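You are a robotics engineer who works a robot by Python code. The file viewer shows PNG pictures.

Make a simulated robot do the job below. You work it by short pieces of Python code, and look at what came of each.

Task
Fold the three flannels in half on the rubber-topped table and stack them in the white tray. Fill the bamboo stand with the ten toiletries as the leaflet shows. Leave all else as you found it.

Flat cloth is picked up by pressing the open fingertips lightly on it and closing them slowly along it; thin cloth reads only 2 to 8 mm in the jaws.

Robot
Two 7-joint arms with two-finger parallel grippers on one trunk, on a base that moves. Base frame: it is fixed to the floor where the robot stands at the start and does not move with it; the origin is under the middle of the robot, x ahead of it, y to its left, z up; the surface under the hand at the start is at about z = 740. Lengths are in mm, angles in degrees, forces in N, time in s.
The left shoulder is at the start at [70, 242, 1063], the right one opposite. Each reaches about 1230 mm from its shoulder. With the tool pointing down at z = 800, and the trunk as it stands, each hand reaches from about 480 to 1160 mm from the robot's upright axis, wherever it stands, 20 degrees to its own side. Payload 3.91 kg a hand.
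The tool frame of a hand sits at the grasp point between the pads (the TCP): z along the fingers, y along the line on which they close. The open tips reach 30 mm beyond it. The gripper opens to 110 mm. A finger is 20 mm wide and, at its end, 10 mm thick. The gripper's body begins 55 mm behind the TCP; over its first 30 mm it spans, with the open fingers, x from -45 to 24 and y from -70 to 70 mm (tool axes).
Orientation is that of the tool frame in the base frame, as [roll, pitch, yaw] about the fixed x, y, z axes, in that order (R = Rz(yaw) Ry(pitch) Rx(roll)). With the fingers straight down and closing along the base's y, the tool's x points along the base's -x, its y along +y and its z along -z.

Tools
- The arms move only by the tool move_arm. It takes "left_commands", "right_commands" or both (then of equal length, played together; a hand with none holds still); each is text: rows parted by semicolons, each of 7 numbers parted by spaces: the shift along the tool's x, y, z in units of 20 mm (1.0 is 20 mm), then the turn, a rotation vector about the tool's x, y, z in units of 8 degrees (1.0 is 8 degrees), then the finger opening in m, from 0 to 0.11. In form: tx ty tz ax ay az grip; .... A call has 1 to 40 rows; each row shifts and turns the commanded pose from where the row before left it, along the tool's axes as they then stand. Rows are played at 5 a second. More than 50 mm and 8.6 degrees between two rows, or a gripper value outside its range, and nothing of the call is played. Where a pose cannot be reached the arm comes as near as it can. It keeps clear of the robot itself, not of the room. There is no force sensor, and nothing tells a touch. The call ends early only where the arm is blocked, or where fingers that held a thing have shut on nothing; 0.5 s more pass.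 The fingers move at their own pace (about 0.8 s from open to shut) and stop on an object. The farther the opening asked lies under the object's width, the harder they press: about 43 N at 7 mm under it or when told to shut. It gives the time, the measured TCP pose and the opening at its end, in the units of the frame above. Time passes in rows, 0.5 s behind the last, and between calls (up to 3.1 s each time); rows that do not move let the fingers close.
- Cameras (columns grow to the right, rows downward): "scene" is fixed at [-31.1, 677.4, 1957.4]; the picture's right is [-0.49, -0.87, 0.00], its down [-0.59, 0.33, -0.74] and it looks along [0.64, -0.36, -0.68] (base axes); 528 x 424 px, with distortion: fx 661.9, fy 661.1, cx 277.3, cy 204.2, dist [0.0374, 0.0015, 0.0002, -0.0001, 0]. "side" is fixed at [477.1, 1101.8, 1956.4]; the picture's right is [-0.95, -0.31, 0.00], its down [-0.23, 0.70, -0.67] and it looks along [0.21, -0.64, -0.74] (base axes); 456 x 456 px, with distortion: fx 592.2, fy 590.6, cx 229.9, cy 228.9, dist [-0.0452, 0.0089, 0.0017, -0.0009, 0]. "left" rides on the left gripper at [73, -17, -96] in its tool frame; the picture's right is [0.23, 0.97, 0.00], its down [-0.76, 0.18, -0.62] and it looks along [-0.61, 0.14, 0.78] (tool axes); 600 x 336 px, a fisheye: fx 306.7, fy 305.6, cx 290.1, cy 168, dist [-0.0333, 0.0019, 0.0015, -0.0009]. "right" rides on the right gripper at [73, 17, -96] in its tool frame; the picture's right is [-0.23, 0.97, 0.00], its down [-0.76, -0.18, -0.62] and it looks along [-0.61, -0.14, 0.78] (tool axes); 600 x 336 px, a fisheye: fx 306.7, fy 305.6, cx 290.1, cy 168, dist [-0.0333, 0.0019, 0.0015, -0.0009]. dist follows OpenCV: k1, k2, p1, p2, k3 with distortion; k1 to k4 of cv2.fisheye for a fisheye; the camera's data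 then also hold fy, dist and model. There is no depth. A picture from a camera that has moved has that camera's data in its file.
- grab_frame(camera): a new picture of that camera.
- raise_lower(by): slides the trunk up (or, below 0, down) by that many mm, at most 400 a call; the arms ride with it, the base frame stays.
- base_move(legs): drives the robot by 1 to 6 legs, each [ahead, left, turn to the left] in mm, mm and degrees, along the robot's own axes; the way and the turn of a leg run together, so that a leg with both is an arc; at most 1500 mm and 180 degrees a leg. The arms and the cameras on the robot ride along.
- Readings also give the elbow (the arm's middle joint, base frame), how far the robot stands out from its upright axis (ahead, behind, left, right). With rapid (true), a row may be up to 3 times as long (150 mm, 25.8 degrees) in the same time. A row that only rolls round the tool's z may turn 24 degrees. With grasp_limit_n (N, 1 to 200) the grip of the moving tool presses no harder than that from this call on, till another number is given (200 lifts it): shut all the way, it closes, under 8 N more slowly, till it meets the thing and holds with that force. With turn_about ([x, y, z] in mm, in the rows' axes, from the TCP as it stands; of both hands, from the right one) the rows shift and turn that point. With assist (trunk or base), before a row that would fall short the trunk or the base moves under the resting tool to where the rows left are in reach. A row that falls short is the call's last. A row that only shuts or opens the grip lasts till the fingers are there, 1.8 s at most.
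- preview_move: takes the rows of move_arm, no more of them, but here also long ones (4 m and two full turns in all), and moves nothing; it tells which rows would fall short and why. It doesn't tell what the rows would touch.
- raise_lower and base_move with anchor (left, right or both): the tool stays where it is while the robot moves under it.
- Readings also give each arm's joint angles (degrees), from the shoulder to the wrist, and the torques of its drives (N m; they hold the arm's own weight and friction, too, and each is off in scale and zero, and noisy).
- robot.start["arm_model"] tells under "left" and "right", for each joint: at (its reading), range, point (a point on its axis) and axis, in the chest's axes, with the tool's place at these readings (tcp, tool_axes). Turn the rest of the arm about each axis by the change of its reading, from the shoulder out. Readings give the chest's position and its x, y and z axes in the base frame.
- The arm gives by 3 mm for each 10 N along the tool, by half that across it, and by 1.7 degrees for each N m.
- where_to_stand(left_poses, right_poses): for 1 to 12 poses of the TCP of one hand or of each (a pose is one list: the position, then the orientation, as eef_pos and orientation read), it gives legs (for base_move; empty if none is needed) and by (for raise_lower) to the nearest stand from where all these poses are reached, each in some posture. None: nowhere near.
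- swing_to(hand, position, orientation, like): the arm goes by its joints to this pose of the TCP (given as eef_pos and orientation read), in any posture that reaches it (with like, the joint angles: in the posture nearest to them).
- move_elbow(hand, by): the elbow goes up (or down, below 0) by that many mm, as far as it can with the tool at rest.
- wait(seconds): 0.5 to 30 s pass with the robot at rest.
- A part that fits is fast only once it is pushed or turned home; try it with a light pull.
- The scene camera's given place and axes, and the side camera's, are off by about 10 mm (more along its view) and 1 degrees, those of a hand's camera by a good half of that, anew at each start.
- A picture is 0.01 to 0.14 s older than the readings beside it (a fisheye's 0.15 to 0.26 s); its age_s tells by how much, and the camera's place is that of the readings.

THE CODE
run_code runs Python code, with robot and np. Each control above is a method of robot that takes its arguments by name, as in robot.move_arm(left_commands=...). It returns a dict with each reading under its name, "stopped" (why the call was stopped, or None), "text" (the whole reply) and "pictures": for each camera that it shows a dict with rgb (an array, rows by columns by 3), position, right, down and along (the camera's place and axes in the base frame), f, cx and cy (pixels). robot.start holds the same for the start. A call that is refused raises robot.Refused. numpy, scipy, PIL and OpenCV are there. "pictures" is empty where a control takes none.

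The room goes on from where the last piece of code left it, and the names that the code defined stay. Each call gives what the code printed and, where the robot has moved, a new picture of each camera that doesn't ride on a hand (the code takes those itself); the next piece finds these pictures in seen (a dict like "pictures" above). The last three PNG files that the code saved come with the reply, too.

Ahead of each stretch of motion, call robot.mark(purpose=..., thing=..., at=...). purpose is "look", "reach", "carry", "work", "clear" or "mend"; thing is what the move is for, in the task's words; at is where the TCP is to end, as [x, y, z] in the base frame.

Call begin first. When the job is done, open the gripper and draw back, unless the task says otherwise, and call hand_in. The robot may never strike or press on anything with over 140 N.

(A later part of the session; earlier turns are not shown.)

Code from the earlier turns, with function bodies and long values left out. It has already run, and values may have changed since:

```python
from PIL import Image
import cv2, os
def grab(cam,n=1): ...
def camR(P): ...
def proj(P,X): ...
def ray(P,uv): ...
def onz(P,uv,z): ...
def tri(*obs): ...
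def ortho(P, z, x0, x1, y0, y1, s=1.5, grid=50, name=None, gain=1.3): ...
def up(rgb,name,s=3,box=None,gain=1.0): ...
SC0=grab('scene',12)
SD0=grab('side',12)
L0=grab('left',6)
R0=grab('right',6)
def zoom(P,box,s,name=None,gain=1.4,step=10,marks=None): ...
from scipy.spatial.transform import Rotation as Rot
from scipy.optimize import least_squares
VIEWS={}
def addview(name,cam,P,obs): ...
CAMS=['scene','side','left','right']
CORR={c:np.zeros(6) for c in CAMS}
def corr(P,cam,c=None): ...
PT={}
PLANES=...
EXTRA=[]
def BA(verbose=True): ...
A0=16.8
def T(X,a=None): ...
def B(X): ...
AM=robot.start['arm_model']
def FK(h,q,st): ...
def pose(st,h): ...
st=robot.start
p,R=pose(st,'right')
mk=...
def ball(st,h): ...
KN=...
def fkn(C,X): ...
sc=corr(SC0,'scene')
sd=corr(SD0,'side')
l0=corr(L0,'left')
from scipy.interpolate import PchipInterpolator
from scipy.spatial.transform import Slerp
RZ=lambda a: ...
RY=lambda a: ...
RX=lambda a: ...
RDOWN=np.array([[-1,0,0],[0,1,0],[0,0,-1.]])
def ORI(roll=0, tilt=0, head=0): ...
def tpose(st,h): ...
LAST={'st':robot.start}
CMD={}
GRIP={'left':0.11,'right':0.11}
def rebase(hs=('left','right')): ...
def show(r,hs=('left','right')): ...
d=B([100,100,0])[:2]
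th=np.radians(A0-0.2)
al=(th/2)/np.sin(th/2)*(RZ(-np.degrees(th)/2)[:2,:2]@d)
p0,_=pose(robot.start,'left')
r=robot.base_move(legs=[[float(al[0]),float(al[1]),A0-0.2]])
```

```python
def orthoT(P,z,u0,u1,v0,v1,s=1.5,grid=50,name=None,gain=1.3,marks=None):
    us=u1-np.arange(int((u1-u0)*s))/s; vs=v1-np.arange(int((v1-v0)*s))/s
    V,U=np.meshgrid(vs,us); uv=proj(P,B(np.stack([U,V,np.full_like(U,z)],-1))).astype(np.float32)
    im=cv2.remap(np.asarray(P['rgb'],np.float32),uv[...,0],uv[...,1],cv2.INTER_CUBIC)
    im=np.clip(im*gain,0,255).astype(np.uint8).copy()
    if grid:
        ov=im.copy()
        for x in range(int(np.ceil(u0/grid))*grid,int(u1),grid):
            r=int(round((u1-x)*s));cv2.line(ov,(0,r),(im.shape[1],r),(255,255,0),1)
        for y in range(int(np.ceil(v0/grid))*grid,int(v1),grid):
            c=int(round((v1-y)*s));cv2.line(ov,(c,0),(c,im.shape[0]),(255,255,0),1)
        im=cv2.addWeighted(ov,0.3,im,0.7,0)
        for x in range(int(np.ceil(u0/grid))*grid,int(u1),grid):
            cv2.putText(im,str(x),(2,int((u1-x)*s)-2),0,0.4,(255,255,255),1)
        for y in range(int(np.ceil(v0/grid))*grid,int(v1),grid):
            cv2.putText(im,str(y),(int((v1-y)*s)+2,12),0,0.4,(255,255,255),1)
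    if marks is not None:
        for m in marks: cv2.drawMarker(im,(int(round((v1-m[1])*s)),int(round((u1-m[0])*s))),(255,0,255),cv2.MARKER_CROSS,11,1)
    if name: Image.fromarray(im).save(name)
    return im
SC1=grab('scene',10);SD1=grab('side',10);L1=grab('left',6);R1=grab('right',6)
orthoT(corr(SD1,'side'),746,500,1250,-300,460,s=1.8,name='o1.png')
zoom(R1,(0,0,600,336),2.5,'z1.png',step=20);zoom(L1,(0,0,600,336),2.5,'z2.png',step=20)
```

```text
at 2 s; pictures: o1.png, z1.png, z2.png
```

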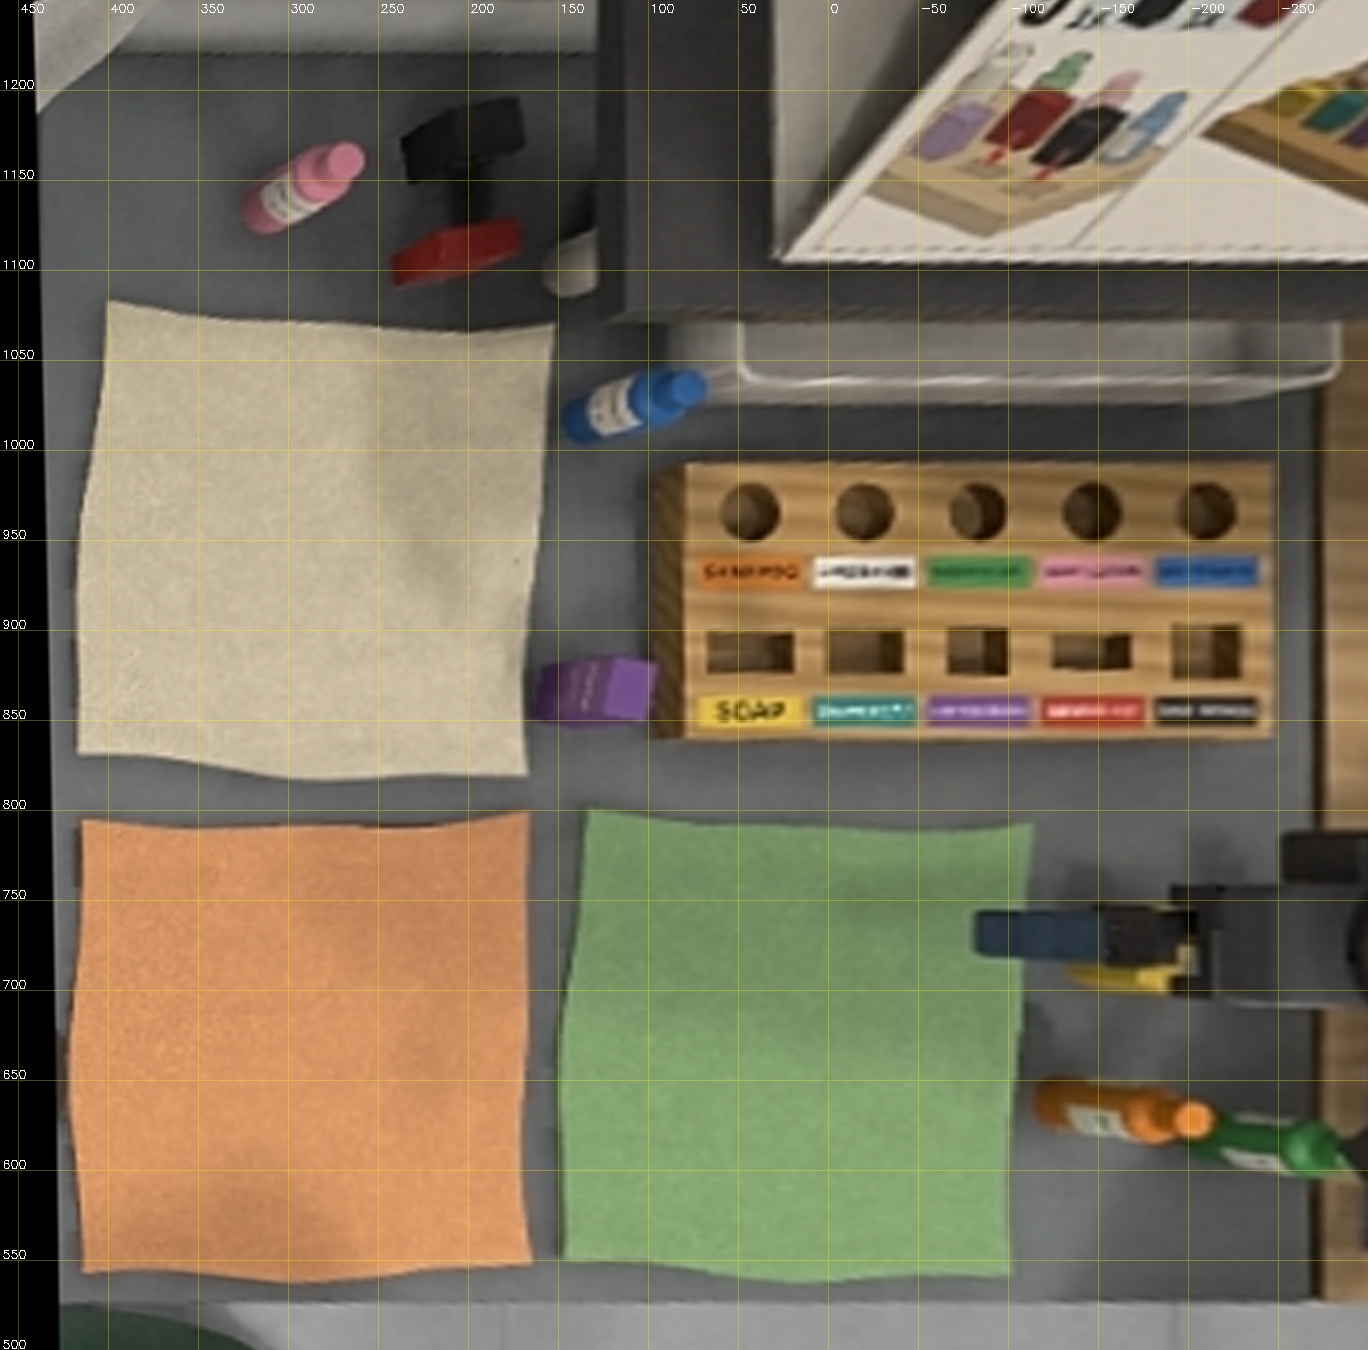

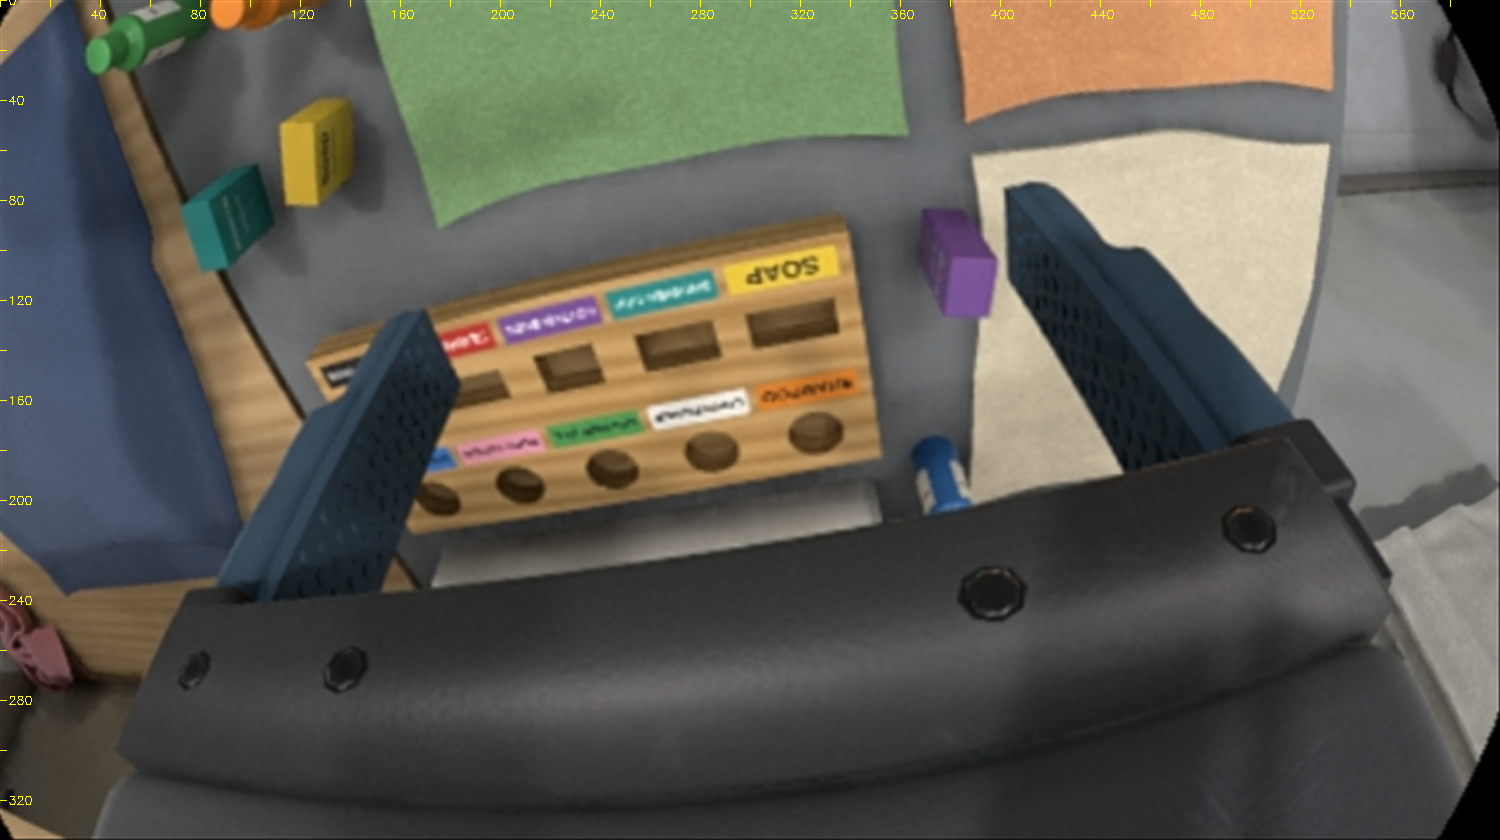

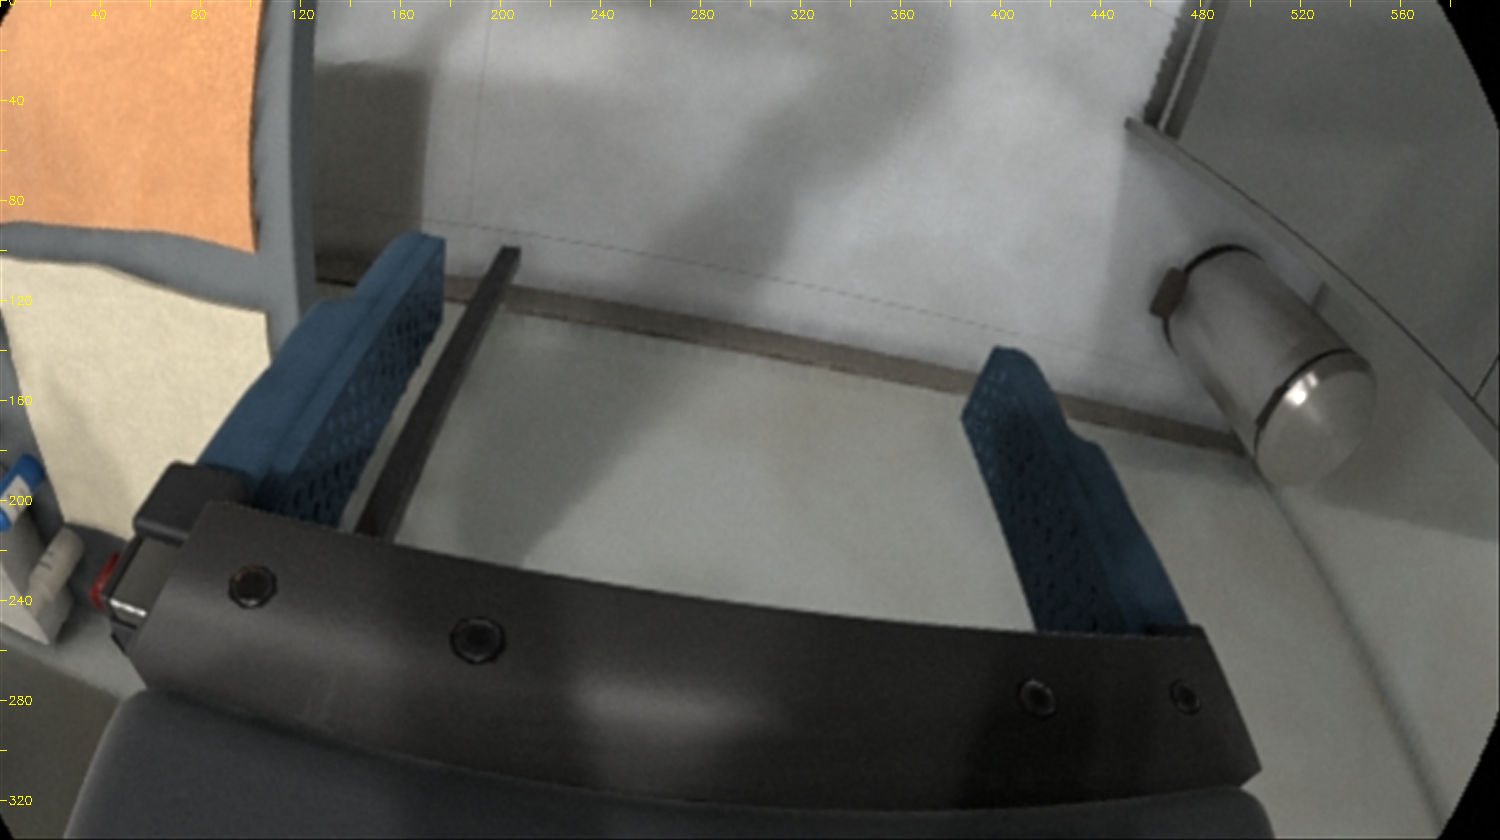

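```python
def sc_(d,s,o=(0,0)): return {k:(o[0]+v[0]/s,o[1]+v[1]/s) for k,v in d.items()}
addview('r1','right',R1,sc_(dict(gBR=(441,229),gBL=(908,136),oBR=(965,124),bFR=(971,155),oBL=(1333,91),bFL=(1329,144),H1=(816,432),H2=(712,451),H3=(612,469),H4=(520,485),P1=(793,323),P2=(678,346),P3=(570,368),sBL=(882,458),sFL=(848,231),sFR=(306,362),cG=(100,56)),2.5))
addview('l1','left',L1,sc_(dict(oBL=(254,254),bFL=(266,313)),2.5))
BA()
for k in ['gBR','gBL','gFR','oBL','H1','H5','shL','cG','cO']: print(k,T(PT[k]))
def path(h,wps,start=None,g0=None):
    # wps: list of (pos, R, grip, nrows); smooth (pchip) through the waypoints. returns list of (p,R,g)
    p0,R0=start if start is not None else CMD[h];g0=GRIP[h] if g0 is None else g0
    ps=[np.array(p0,float)];Rs=[R0];gs=[g0];ts=[0]
    for p,R,g,n in wps:
        ps.append(ps[-1] if p is None else np.array(p,float));Rs.append(Rs[-1] if R is None else R);gs.append(gs[-1] if g is None else g);ts.append(ts[-1]+n)
    t=np.arange(1,ts[-1]+1)
    Pp=PchipInterpolator(ts,np.array(ps))(t);RR=Slerp(ts,Rot.from_matrix(np.array(Rs)))(t).as_matrix();G=np.interp(t,ts,gs)
    return list(zip(Pp,RR,G))
def rows(h,seq,start=None):
    p,R=start if start is not None else CMD[h];out=[]
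    for q,Q,g in seq:
        t=R.T@(q-p);a=np.degrees(Rot.from_matrix(R.T@Q).as_rotvec())
        out.append(' '.join('%.5f'%x for x in np.r_[t/20,a/8])+' %.4f'%g);p,R=q,Q
    return '; '.join(out)
def stats(h,seq):
    p,R=CMD[h];m=0;a=0
    for q,Q,g in seq:
        m=max(m,np.linalg.norm(q-p));a=max(a,np.degrees(Rot.from_matrix(R.T@Q).magnitude()));p,R=q,Q
    return '%s: %d rows, max %.1f mm %.1f deg'%(h,len(seq),m,a)
def prev(**S):
    for h,s in S.items(): print(stats(h,s))
    r=robot.preview_move(**{h+'_commands':rows(h,s) for h,s in S.items()});print(r['text']);return r
def go(opts={},**S):
    r=robot.move_arm(**{h+'_commands':rows(h,s) for h,s in S.items()},**opts)
    for h,s in S.items(): CMD[h]=(s[-1][0],s[-1][1]);GRIP[h]=float(s[-1][2])
    show(r,tuple(S))
    if r['stopped']: print(r['text'])
    return r
def mark(purpose,thing,p): robot.mark(purpose=purpose,thing=thing,at=[float(x) for x in B(p)])
OL=lambda tilt=0,head=0:ORI(-90,tilt,head)
OR=lambda tilt=0,head=0:ORI(90,tilt,head)
print(OL(),OR(30))
sl=path('left',[((676,300,880),ORI(-55),0.07,9),((673,110,812),OL(2*0,-2),0.046,7)])
sr=path('right',[((690,-30,915),ORI(55),0.07,9),((665,-66,812),OR(0,-2),0.046,7)])
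prev(left=sl,right=sr)
```

```text
scene [2.29, 1.36, -8.62, -0.27, -0.74, 0.26]
side [-0.31, -0.2, 8.06, -0.71, -0.54, -0.16]
left [-0.98, 0.63, -3.86, -0.03, 0.17, -0.59]
right [2.45, 5.3, 4.01, 0.25, -0.52, -0.11]
sc0 rms 0.25 worst sFL [-0.3  0.8]
sd0 rms 0.24 worst tFR [0.1 0.6]
r0 rms 0.53 worst bFR [0.6 1. ]
l0 rms 0.38 worst gBR [-0.2 -0.6]
r1 rms 0.52 worst sBL [-0.2 -1.2]
l1 rms 0.29 worst bFL [-0.3  0.2]
gBR [ 792.7 -111.4  749.2]
gBL [801.4 136.4 749.8]
gFR [541.9 -99.1 749.2]
oBL [795.1 414.6 749.9]
H1 [960.8  60.8 772.1]
H5 [ 961.1 -187.   772.2]
shL [ 992.1  332.1 1080.1]
cG [ 618.7 -212.1  825.7]
cO [ 637.6 -128.8  827.1]
[[-0.  1.  0.]
 [ 1.  0.  0.]
 [ 0.  0. -1.]] [[-0.  -0.9  0.5]
 [-1.   0.   0. ]
 [-0.  -0.5 -0.9]]
left: 16 rows, max 42.3 mm 6.1 deg
right: 16 rows, max 16.8 mm 6.1 deg
every row is in reach
at 2 s; pictures: scene, side
```

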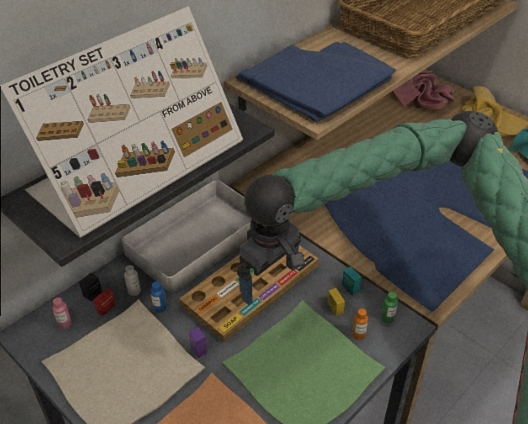

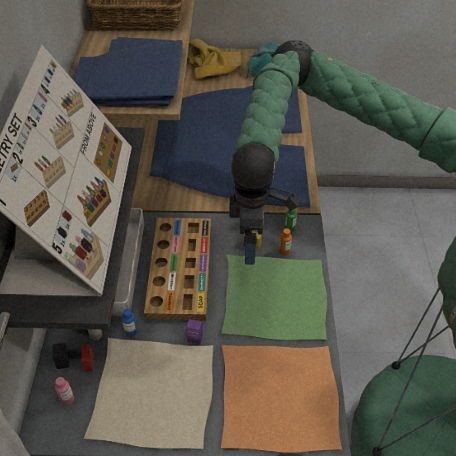

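```python
sl=path('left',[((676,300,880),ORI(-55),0.07,9),((673.5,110,812),OL(0,-2.5),0.046,7)])
sr=path('right',[((690,-30,915),ORI(55),0.07,9),((665.5,-66,812),OR(0,-2.5),0.046,7)])
mark('reach','green flannel',(669,22,780))
r=go(left=sl,right=sr)
print(r['text'][-400:]);print(r['pictures'].keys())
L2=grab('left',5);R2=grab('right',5)
zoom(L2,(0,0,600,336),2.5,'z1.png',step=20);zoom(R2,(0,0,600,336),2.5,'z2.png',step=20)
```

```text
t 6.4 stopped None
left [673.1 109.4 811.9] gap 46.0 err [-0.4 -0.6 -0.1] rot [ 0.1 -0.1 -0. ] 
   q [83.8, 33.6, -90.2, 124.8, 83.0, -90.0, -1.1] elbow [ 639.7  610.2 1012. ] 
   tq [41.43, 0.82, 18.0, 0.32, -0.04, -0.07, 0.06]
right [664.9 -66.9 813.1] gap 46.0 err [-0.6 -0.9  1.1] rot [-0.2 -0.1  0. ] 
   q [83.3, 52.3, -89.6, 131.6, 83.0, -89.2, -8.4] elbow [ 525.  -548.1 1022. ] 
   tq [38.17, 0.95, 17.07, -2.6, 0.19, -0.16, -0.43]
 -373.0, 1022.0]
left joints allow a turn about the tool's z of: [170.0, -180.0]
right joints allow a turn about the tool's z of: [180.0, -160.0]
trunk travel left (down, up): [-508.0, 432.0]
robot x, y, heading: [67.3, 124.1, 16.7]
stands out: [640.0, 270.0, 580.0, 730.0]
chest position: [75.4, 127.2, 1062.6]
chest axes: [[0.9582, 0.2859, -0.0091], [-0.2859, 0.9583, 0.0011], [0.009, 0.0015, 1.0]]
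dict_keys([])
at 6 s; pictures: scene, side, z1.png, z2.png
```

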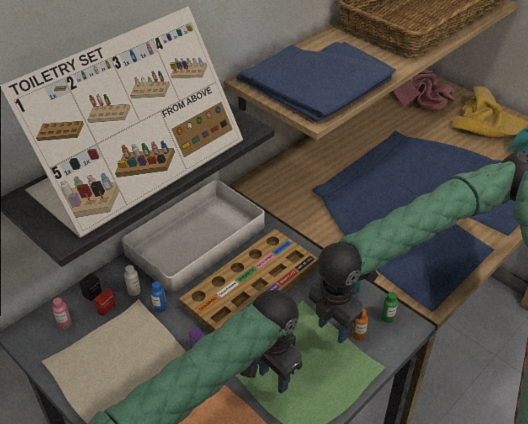

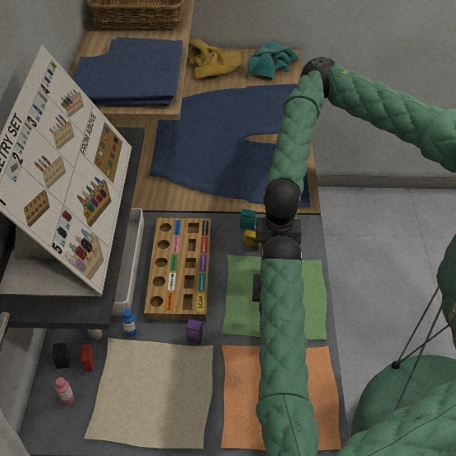

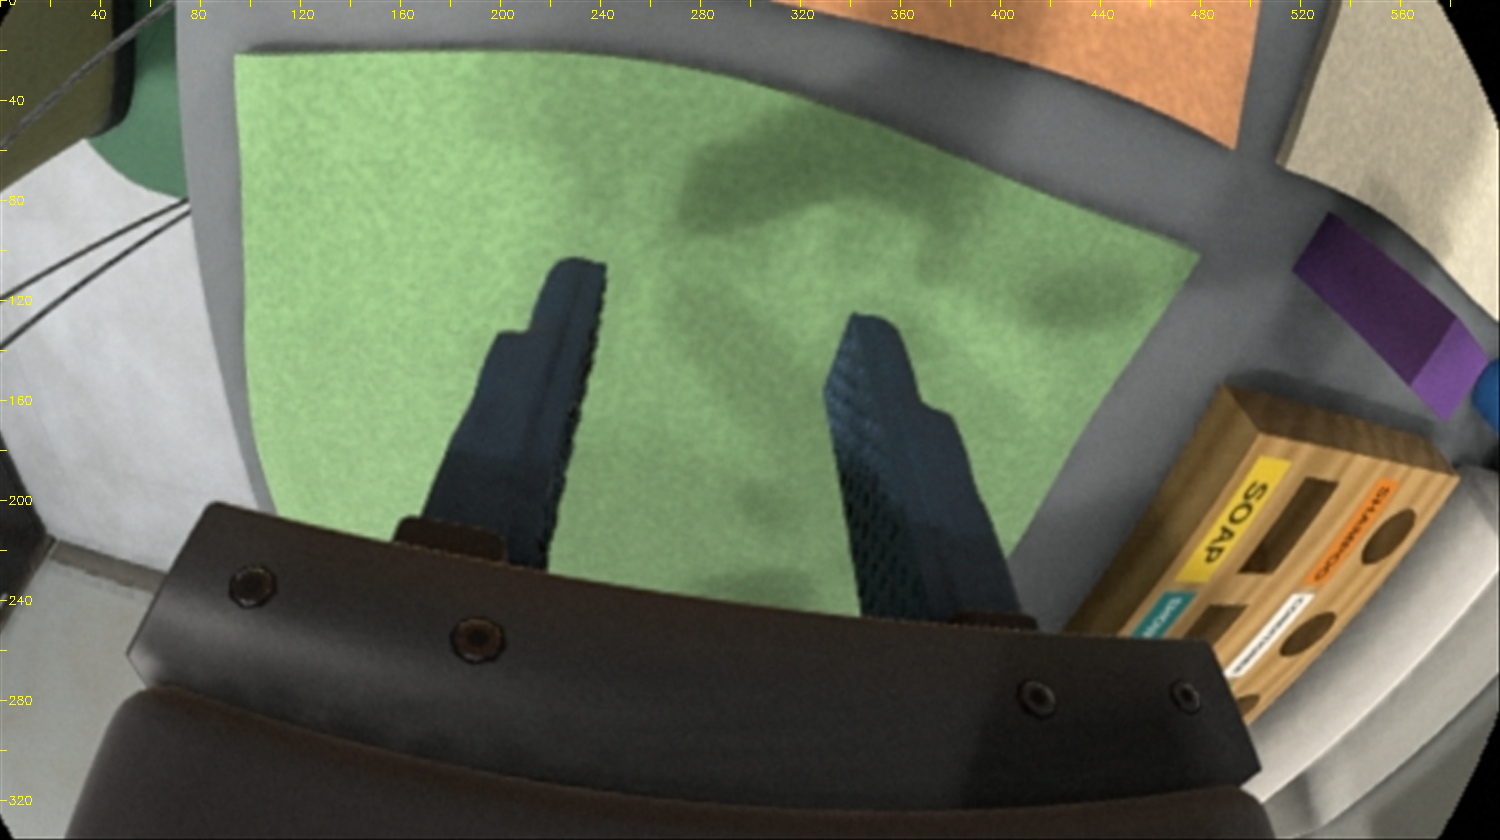

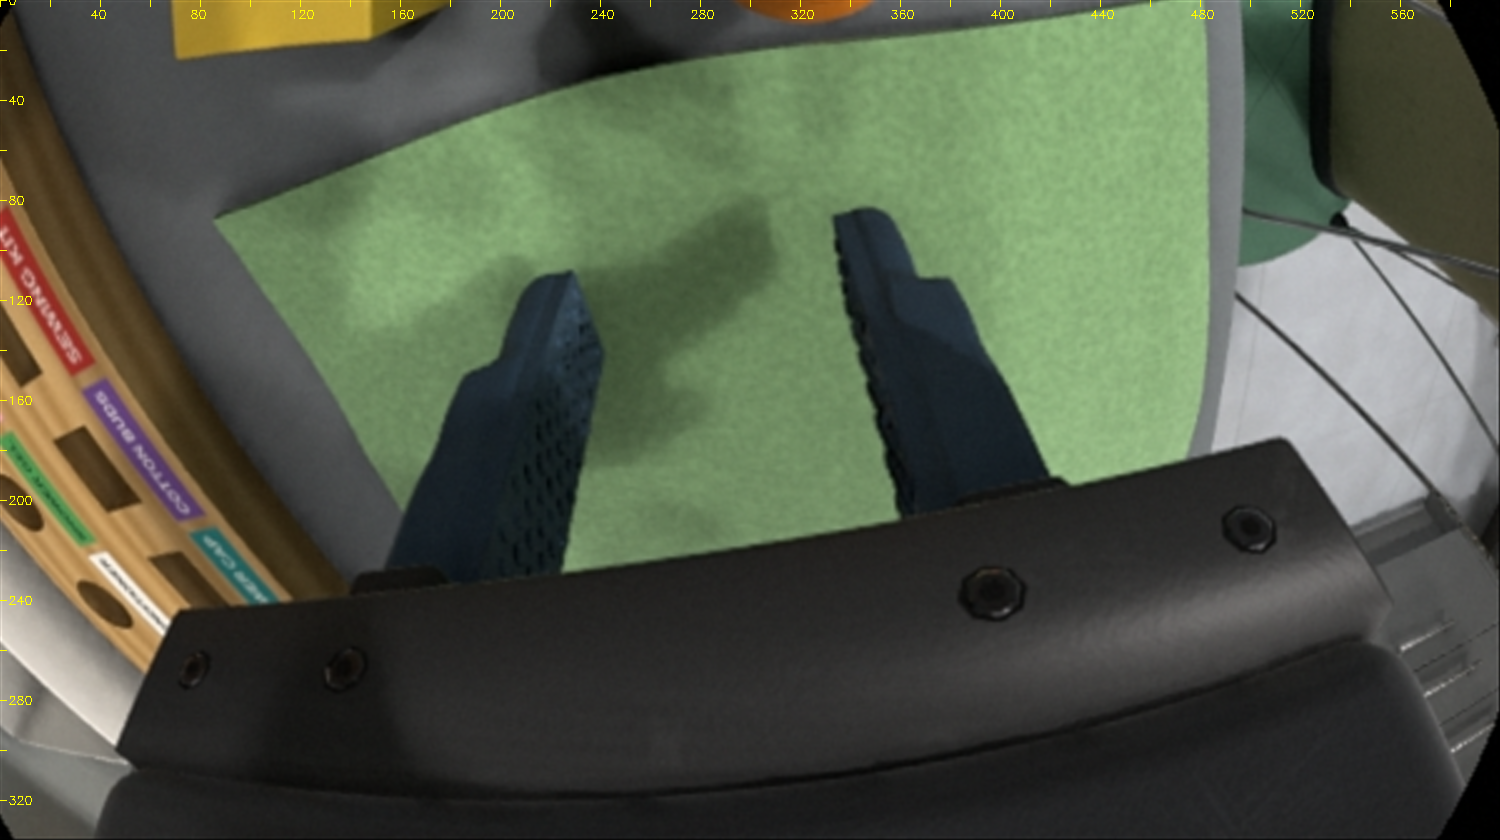

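```python
np.set_printoptions(suppress=True,precision=2,linewidth=160)
addview('l2','left',L2,sc_(dict(gFL=(234,56),gBL=(1201,256),oBR=(1236,151),bFR=(1276,164),sFL=(1261,432),sBL=(1459,476),P1=(1287,525),H1=(1389,536),H2=(1308,634)),2.5))
addview('r2','right',R2,sc_(dict(gBR=(214,218),P3=(97,468),H2=(104,604)),2.5))
VIEWS['sd0']['obs']['gFL']=tuple(proj(corr(SD1,'side',np.array([3.63,-0.05,-11.4,-0.21,-0.68,0.39])*0+np.array([-0.07,-0.15,5.5,-0.7,-0.51,-0.02])),B([1250-1261/1.8,460-566/1.8,746])))
PLANES['cloth'].append('gFL')
def toolcam(P,st,h):
    p,R=pose(st,h);Q=dict(P);Q['position']=R.T@(P['position']-p)
    for k in('right','down','along'): Q[k]=R.T@P[k]
    return Q
TC={'left':toolcam(L0,robot.start,'left'),'right':toolcam(R0,robot.start,'right')}
print(TC['left']['position'],TC['right']['position'])
FO={'left':[((1,-55),(178,95.7)),((1,55),(398.3,138.3)),((-1,55),(384.3,166.7)),((1,-23),(242.4,105.6)),((1,23),(341.2,125.2)),((-1,23),(329.6,156.8))],
    'right':[((1,55),(402.2,75.6)),((1,-55),(168.4,123.6)),((-1,-55),(184.4,153.2)),((1,23),(333.6,86)),((1,-23),(228.4,108)),((-1,-23),(241.6,140.8))]}
def fing(C,w=10,zt=30,dy=0):
    return np.concatenate([(proj(corr(TC[h],h,C[h]),np.array([[s*w,y+np.sign(y)*dy,zt] for (s,y),uv in FO[h]]))-np.array([uv for _,uv in FO[h]])).ravel() for h in FO])
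BA();print(fing(CORR).reshape(-1,2))
for k in ['gBR','gBL','gFL','gFR','oBL','H1','H5','shL','cG','cO']: print(k,T(PT[k]))
```

```text
[ 73.17 -16.5  -94.77] [ 72.7   18.01 -95.7 ]
scene [0.2, -2.51, -8.19, -0.02, -0.87, 0.36]
side [-3.78, -0.53, 9.12, -0.65, -0.79, -0.0]
left [0.34, 3.25, -4.87, -0.78, 0.23, -0.71]
right [2.79, 4.66, 3.21, -0.13, -0.43, -0.1]
sc0 rms 0.29 worst sFL [-0.5   1.04]
sd0 rms 0.26 worst gBL [-0.41 -0.51]
r0 rms 0.56 worst sFL [-0.92 -0.76]
l0 rms 0.56 worst gBR [-0.25 -0.81]
r1 rms 0.49 worst sBL [-0.1  -1.09]
l1 rms 0.43 worst oBL [0.48 0.11]
l2 rms 0.63 worst bFR [1.08 0.53]
r2 rms 0.42 worst P3 [-0.38  0.44]
[[ 3.58 -5.56]
 [-0.93 -6.54]
 [-0.92 -4.87]
 [ 3.86 -5.36]
 [-1.19 -6.72]
 [-1.02 -5.61]
 [-9.48  0.25]
 [ 0.1   0.24]
 [-0.48  1.81]
 [-9.27  1.27]
 [-1.7   0.44]
 [-1.85  1.91]]
gBR [ 789.25 -110.79  748.44]
gBL [798.24 136.75 749.86]
gFL [547.12 148.44 749.36]
gFR [538.79 -98.53 749.1 ]
oBL [792.33 415.41 750.07]
H1 [957.59  61.41 770.71]
H5 [ 957.5  -185.94  770.72]
shL [ 990.62  332.16 1078.49]
cG [ 615.76 -210.73  826.41]
cO [ 634.76 -127.65  827.43]
at 6 s; pictures: none, as the robot has not moved
```

```python
def nomcam(h):
    Q=dict(TC[h]);return Q
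VP={};FS=np.array([10,30,0,0.])
def BA(verbose=True):
    global FS
    from collections import Counter
    cnt=Counter(k for v in VIEWS.values() for k in v['obs'])
    names=[k for k in cnt if cnt[k]>1]
    X0=np.array([PT[k] if k in PT else tri(*[(corr(v['P'],v['cam']),v['obs'][k]) for v in VIEWS.values() if k in v['obs']])[0] for k in names])
    ix={k:i for i,k in enumerate(names)}
    hv=[n for n,v in VIEWS.items() if v['cam'] in('left','right')];nh=len(hv);o=28+6*nh
    pre={n:([ix[k] for k in v['obs'] if k in ix],np.array([v['obs'][k] for k in v['obs'] if k in ix]),[k for k in v['obs'] if k in ix]) for n,v in VIEWS.items()}
    def res(p,det=False):
        C={c:p[6*i:6*i+6] for i,c in enumerate(CAMS)};fs=p[24:28];V={n:p[28+6*i:34+6*i] for i,n in enumerate(hv)};X=p[o:].reshape(-1,3);r=[];D={}
        for n,v in VIEWS.items():
            ii,uv,ks=pre[n]
            if not ii: continue
            e=proj(corr(v['P'],v['cam'],C[v['cam']]+V.get(n,0)),X[ii])-uv
            D[n]=dict(zip(ks,e));r.append(e.ravel()/(0.35 if v['cam'] in('scene','side') else 0.6))
        for n in hv: r.append(V[n]/np.array([.6,.6,.6,.1,.1,.1]))
        for c in CAMS:
            s=np.array([7,7,14,.7,.7,.7]) if c in('scene','side') else np.array([3.5,3.5,5,.5,.5,.5])
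            r.append(C[c]/s)
        for pl,ks in PLANES.items():
            z=X[[ix[k] for k in ks if k in ix],2]
            if len(z): r.append((z-z.mean())/(1.0 if pl.startswith('cloth') else 0.3))
        f=fing(C,*fs[:3]);D['fing']=dict(enumerate(f.reshape(-1,2)));r.append(f/1.0);r.append((fs-[10,30,0,0])/[1.5,1.0,1.5,1])
        for f in EXTRA: r.append(np.atleast_1d(f(C,{k:X[i] for k,i in ix.items()})))
        return D if det else np.concatenate(r)
    p0=np.r_[np.concatenate([CORR[c] for c in CAMS]),FS,np.concatenate([VP.get(n,np.zeros(6)) for n in hv]),X0.ravel()]
    s=least_squares(res,p0,loss='soft_l1',f_scale=2,max_nfev=40)
    for i,c in enumerate(CAMS): CORR[c]=s.x[6*i:6*i+6]
    FS=s.x[24:28]
    for i,n in enumerate(hv): VP[n]=s.x[28+6*i:34+6*i]
    for k,i in ix.items(): PT[k]=s.x[o+3*i:o+3+3*i]
    D=res(s.x,True)
    if verbose:
        for c in CAMS: print(c,np.round(CORR[c],2).tolist())
        print('finger',FS)
        for n,d in D.items():
            e={k:np.linalg.norm(v) for k,v in d.items()};k=max(e,key=e.get);print(n,'rms %.2f'%np.sqrt(np.mean(np.square(list(e.values())))),'worst',k,d[k],VP.get(n,''))
# exact mount from the spec
for h,sg in(('left',-1),('right',1)):
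    print(h,[ (toolcam(P,s_,h)['position'],toolcam(P,s_,h)['along']) for P,s_ in (((L0 if h=='left' else R0),robot.start),((L2 if h=='left' else R2),LAST['st']))])
for h,P in(('left',L2),('right',R2)):
    Q=toolcam(P,LAST['st'],h);Q0=TC[h];Q['position']=np.array([73,-17 if h=='left' else 17,-96.])*0.5+0.25*(Q['position']+Q0['position'])
    for k in('right','down','along'): Q[k]=(Q[k]+Q0[k])/2
    TC[h]=Q
BA()
for k in ['gBR','gBL','gFL','gFR','oBL','H1','H5','shL','cG','cO']: print(k,T(PT[k]))
```

```text
left [(array([ 73.17, -16.5 , -94.77]), array([-0.61,  0.14,  0.78])), (array([ 73.13, -17.25, -94.9 ]), array([-0.61,  0.14,  0.78]))]
right [(array([ 72.7 ,  18.01, -95.7 ]), array([-0.61, -0.14,  0.78])), (array([ 71.59,  16.65, -95.88]), array([-0.61, -0.14,  0.78]))]
scene [3.52, -2.35, -10.67, -0.01, -0.67, 0.47]
side [-0.89, -0.31, 6.59, -0.6, -0.61, 0.15]
left [0.94, -0.17, -4.12, -0.54, 0.08, -0.5]
right [0.76, 5.02, 5.21, -0.12, -0.69, 0.03]
finger [ 9.55 29.5   1.13  0.  ]
sc0 rms 0.31 worst sFL [-0.56  1.06] 
sd0 rms 0.27 worst gBL [-0.4  -0.54] 
r0 rms 0.43 worst sFL [-0.63 -0.79] [-0.01  0.15  0.05  0.03  0.    0.01]
l0 rms 0.30 worst H5 [0.44 0.17] [-0.06  0.04 -0.    0.01  0.01  0.01]
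r1 rms 0.43 worst sBL [-0.2  -0.98] [ 1.   -0.38 -0.2  -0.06 -0.11  0.  ]
l1 rms 0.26 worst oBL [ 0.33 -0.09] [ 0.14  0.01  0.1   0.01 -0.03 -0.  ]
l2 rms 0.57 worst bFR [0.87 0.45] [-0.03  1.02  0.19  0.03  0.03 -0.04]
r2 rms 0.30 worst H2 [-0.16 -0.4 ] [-0.23 -0.27 -0.16 -0.03  0.05 -0.05]
fing rms 0.59 worst 7 [ 0.91 -0.11] 
gBR [ 791.08 -109.78  746.81]
gBL [798.94 137.75 747.95]
gFL [547.54 148.69 747.25]
gFR [539.67 -98.96 747.02]
oBL [791.64 417.01 748.32]
H1 [959.04  62.86 768.75]
H5 [ 959.76 -185.11  768.73]
shL [ 990.85  334.27 1077.75]
cG [ 617.61 -212.75  822.6 ]
cO [ 636.1  -128.9   824.22]
at 6 s; pictures: none, as the robot has not moved
```

```python
mark('reach','green flannel',(669,22,776))
sl=path('left',[((673,110,784),None,None,3),((673,110,776),None,None,3)])
sr=path('right',[((664.5,-66,784),None,None,3),((664.5,-66,776),None,None,3)])
r=go(left=sl,right=sr)
def hands(name='z1.png',s=2,n=2,gain=1.4):
    global HL,HR
    HL=grab('left',n);HR=grab('right',n)
    Image.fromarray(np.vstack([zoom(HL,(0,0,600,280),s,step=20,gain=gain),zoom(HR,(0,0,600,280),s,step=20,gain=gain)])).save(name)
hands()
```

```text
t 7.8 stopped None
left [673.14 109.72 775.7 ] gap 46.0 err [ 0.14 -0.28 -0.3 ] rot [ 0.2  -0.11 -0.  ] 
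   q [81.3, 33.5, -92.0, 124.2, 79.6, -88.6, -1.5] elbow [636.5  610.07 991.  ] 
   tq [41.45, 1.84, 18.07, 0.75, -0.02, 0.01, -0.03]
right [663.95 -67.07 776.5 ] gap 46.0 err [-0.55 -1.07  0.5 ] rot [-0.2  -0.09  0.  ] 
   q [80.4, 52.2, -91.1, 131.0, 79.2, -87.5, -8.6] elbow [ 523.06 -547.55 1003.  ] 
   tq [37.33, 1.28, 16.13, -0.75, 0.18, -0.01, -0.51]
at 8 s; pictures: scene, side, z1.png
```

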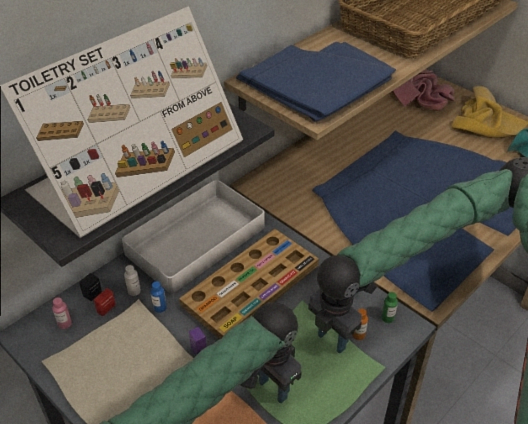

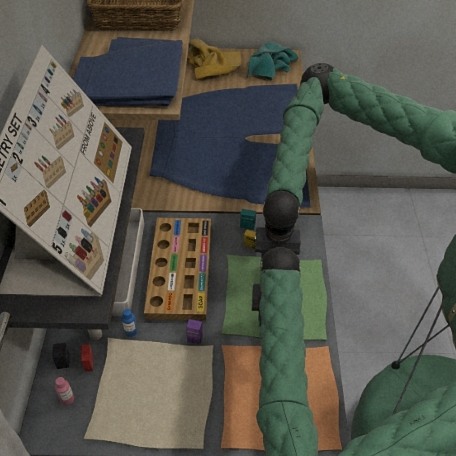

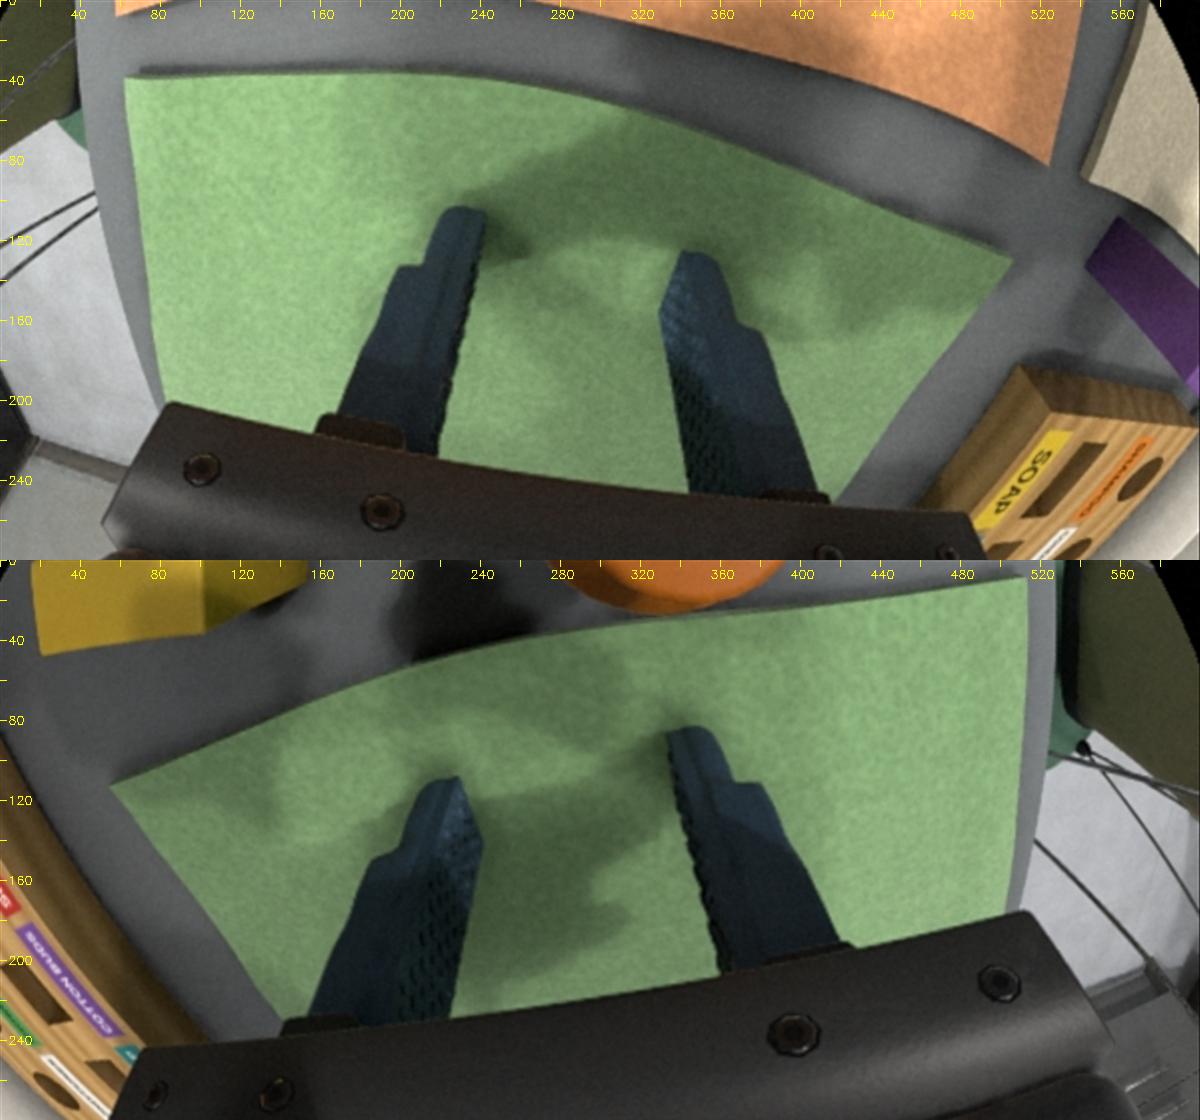

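```python
L3,R3=HL,HR
sl=path('left',[((673,110,772.5),None,None,2)])
sr=path('right',[((664.5,-66,772.0),None,None,2)])
r=go(left=sl,right=sr)
hands()
```

```text
t 8.4 stopped None
left [672.9  109.27 774.1 ] gap 46.0 err [-0.1  -0.73  1.6 ] rot [ 0.1 -0.1 -0. ] 
   q [81.2, 33.5, -92.0, 124.1, 79.4, -88.5, -1.5] elbow [636.21 609.11 990.  ] 
   tq [39.29, 0.6, 16.75, 0.96, -0.07, 0.05, 0.1]
right [664.17 -67.03 774.1 ] gap 46.0 err [-0.33 -1.03  2.1 ] rot [-0.2  -0.09  0.  ] 
   q [80.2, 52.2, -91.2, 130.9, 78.9, -87.3, -8.6] elbow [ 523.35 -546.59 1001.  ] 
   tq [35.86, 1.8, 15.26, -1.72, 0.15, -0.06, -0.56]
at 8 s; pictures: scene, side, z1.png
```

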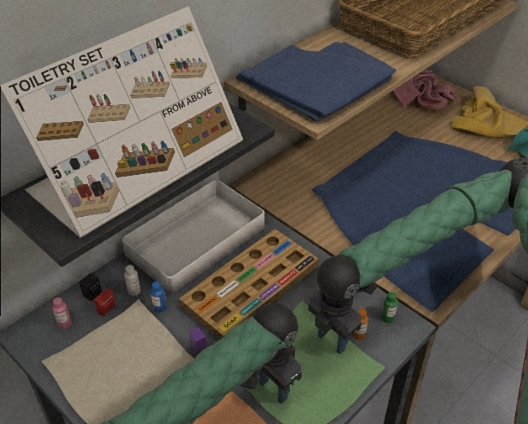

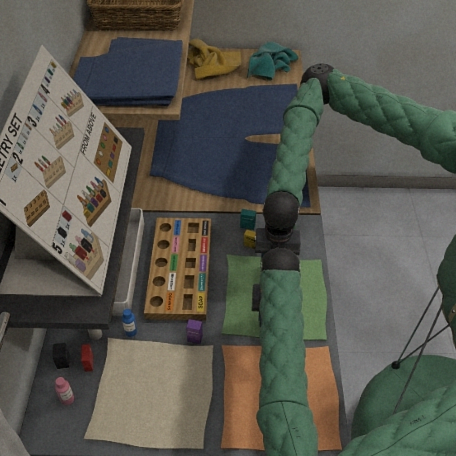

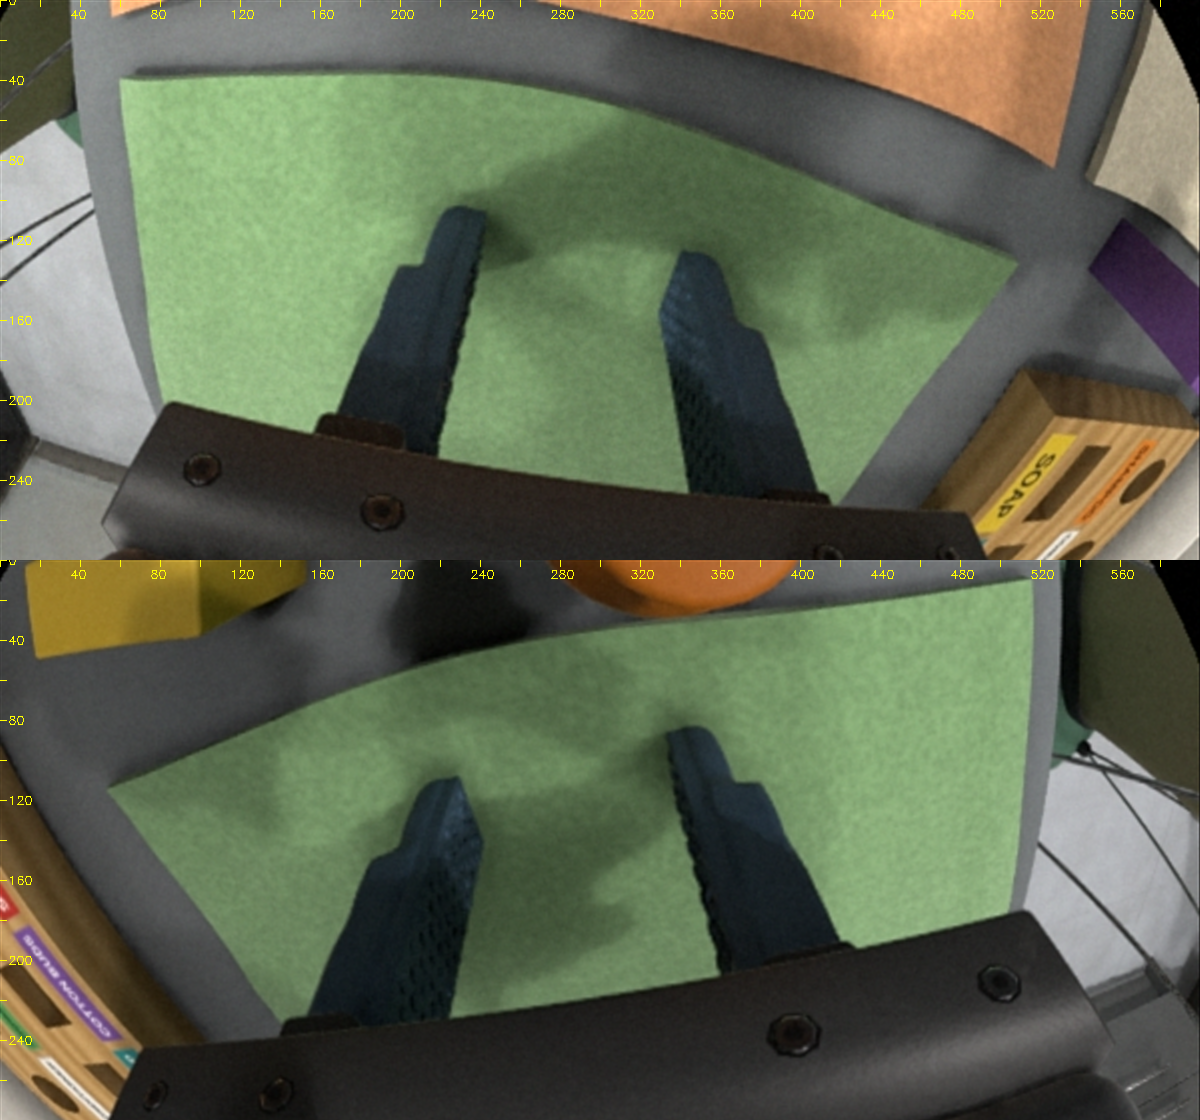

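```python
mark('work','green flannel',(669,22,774))
sl=path('left',[(None,None,0.0,9)]);sr=path('right',[(None,None,0.0,9)])
r=go(left=sl,right=sr)
hands()
```

```text
t 17.0 stopped None
left [673.07 109.12 774.4 ] gap 6.5 err [ 0.07 -0.88  1.9 ] rot [-0.  -0.1 -0.1] 
   q [81.1, 33.5, -91.9, 124.1, 79.5, -88.4, -1.6] elbow [636.5  610.07 989.  ] 
   tq [38.86, 2.31, 15.77, 0.99, 0.17, -0.6, 0.02]
right [664.59 -67.05 774.1 ] gap 6.6 err [ 0.09 -1.05  2.1 ] rot [0.11 0.2  0.1 ] 
   q [80.1, 52.2, -91.1, 130.7, 79.3, -87.2, -9.0] elbow [ 522.11 -547.26 1001.  ] 
   tq [36.29, 2.93, 15.22, -1.37, 0.05, -0.2, -0.45]
at 17 s; pictures: scene, side, z1.png
```

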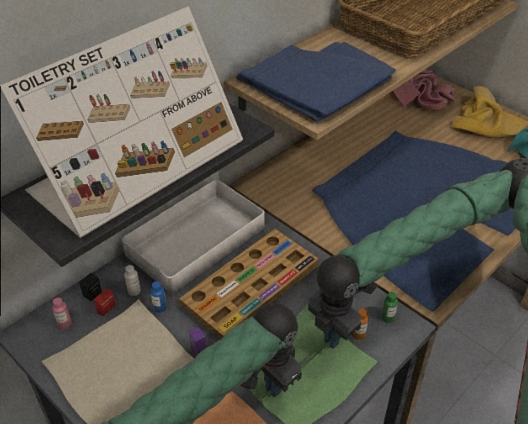

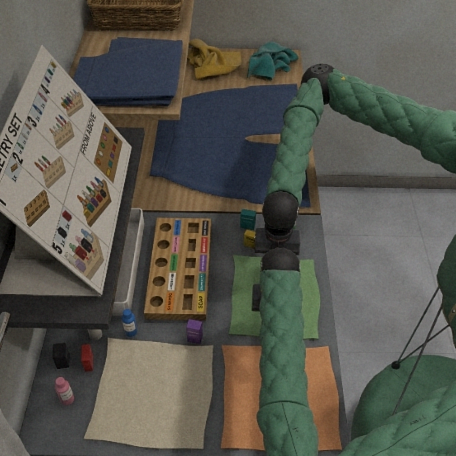

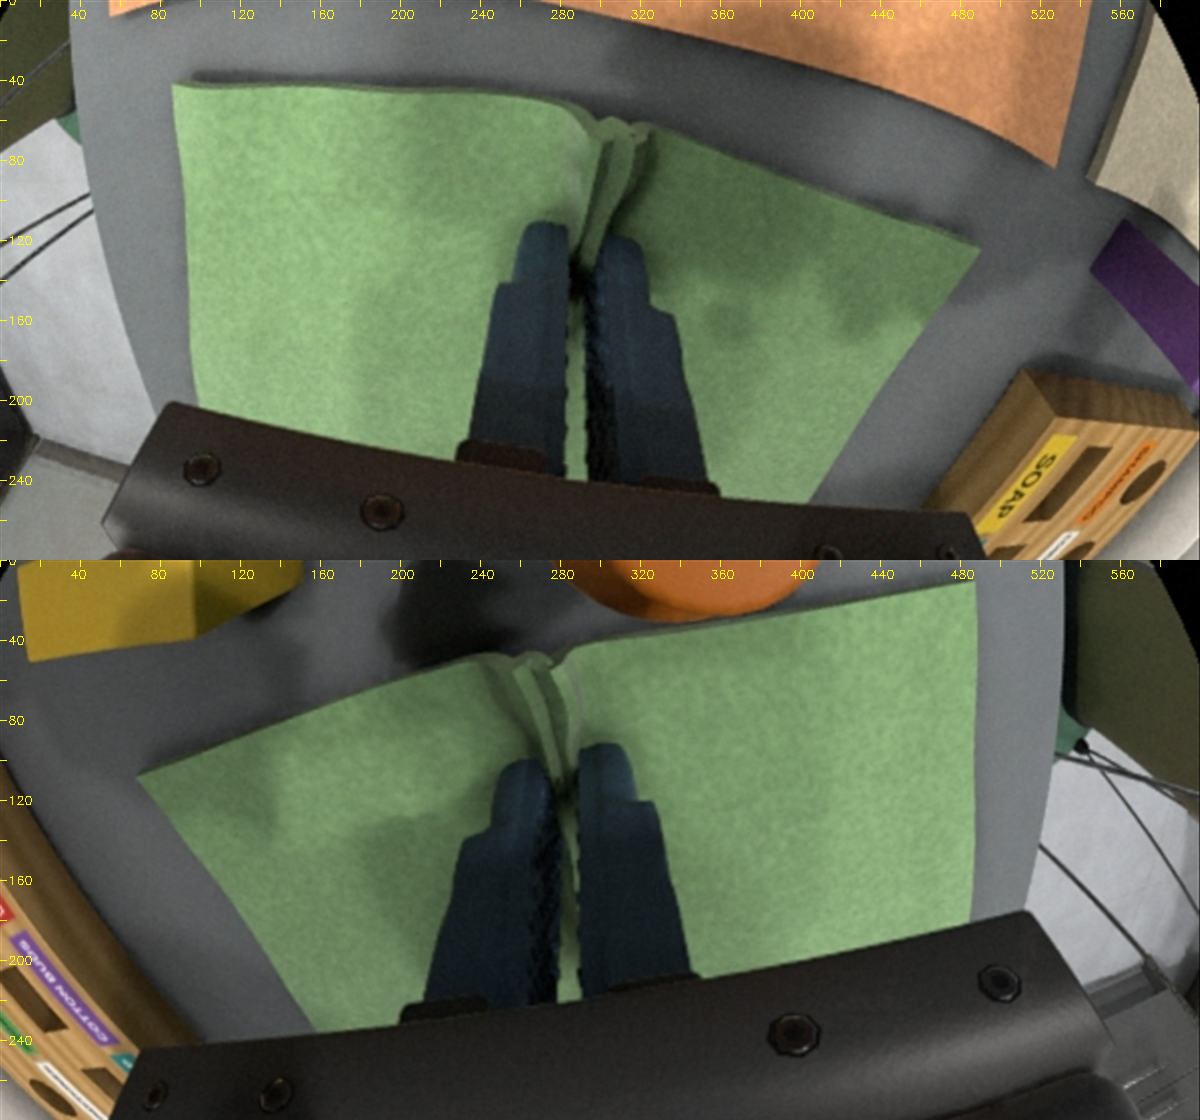

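```python
def both(wps,half=88,startg=None):
    # wps: ((u,v,z) of the point midway between the finger TIPS, tilt, head, grip, n)
    S={}
    for h,sg,O in(('left',1,OL),('right',-1,OR)):
        w=[]
        for c,tilt,head,g,n in wps:
            R=O(tilt,head);tip=np.array(c,float)+RZ(head)@np.array([0,sg*half,0]);w.append((tip,R,g,n))
        p0,R0=CMD[h]
        s=path(h,w,start=(p0+30*R0[:,2],R0))
        S[h]=[(p-30*R[:,2],R,g) for p,R,g in s]
    return S
S=both([((680,23,790),0,-2,None,4),((720,25,838),0,-1,None,4),((760,26,862),0,0,None,4)],half=88.1)
for h in S: print(stats(h,S[h]))
mark('work','green flannel',(760,26,892))
r=go(**S)
hands()
sdv=grab('side',4);scv=grab('scene',4)
Image.fromarray(np.hstack([zoom(scv,(180,220,400,424),4),zoom(sdv,(170,180,350,384),4)])).save('z2.png')
```

```text
left: 12 rows, max 16.7 mm 0.3 deg
right: 12 rows, max 17.3 mm 0.3 deg
t 20.6 stopped None
left [759.25 113.29 892.6 ] gap 6.1 err [-0.75 -0.81  0.6 ] rot [0.1 0.3 0.1] 
   q [88.6, 32.7, -85.4, 114.8, 90.3, -93.9, -7.6] elbow [ 645.87  603.06 1055.  ] 
   tq [43.85, 1.78, 19.19, -1.38, -0.17, -0.31, 0.12]
right [759.38 -63.08 892.9 ] gap 6.5 err [-0.62 -0.98  0.9 ] rot [-0.1 -0.1 -0.3] 
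   q [89.2, 48.4, -85.9, 120.0, 90.6, -93.2, -18.3] elbow [ 554.65 -522.51 1061.  ] 
   tq [42.15, 0.2, 17.75, -4.03, 0.11, -0.37, -0.56]
at 22 s; pictures: scene, side, z1.png, z2.png
```

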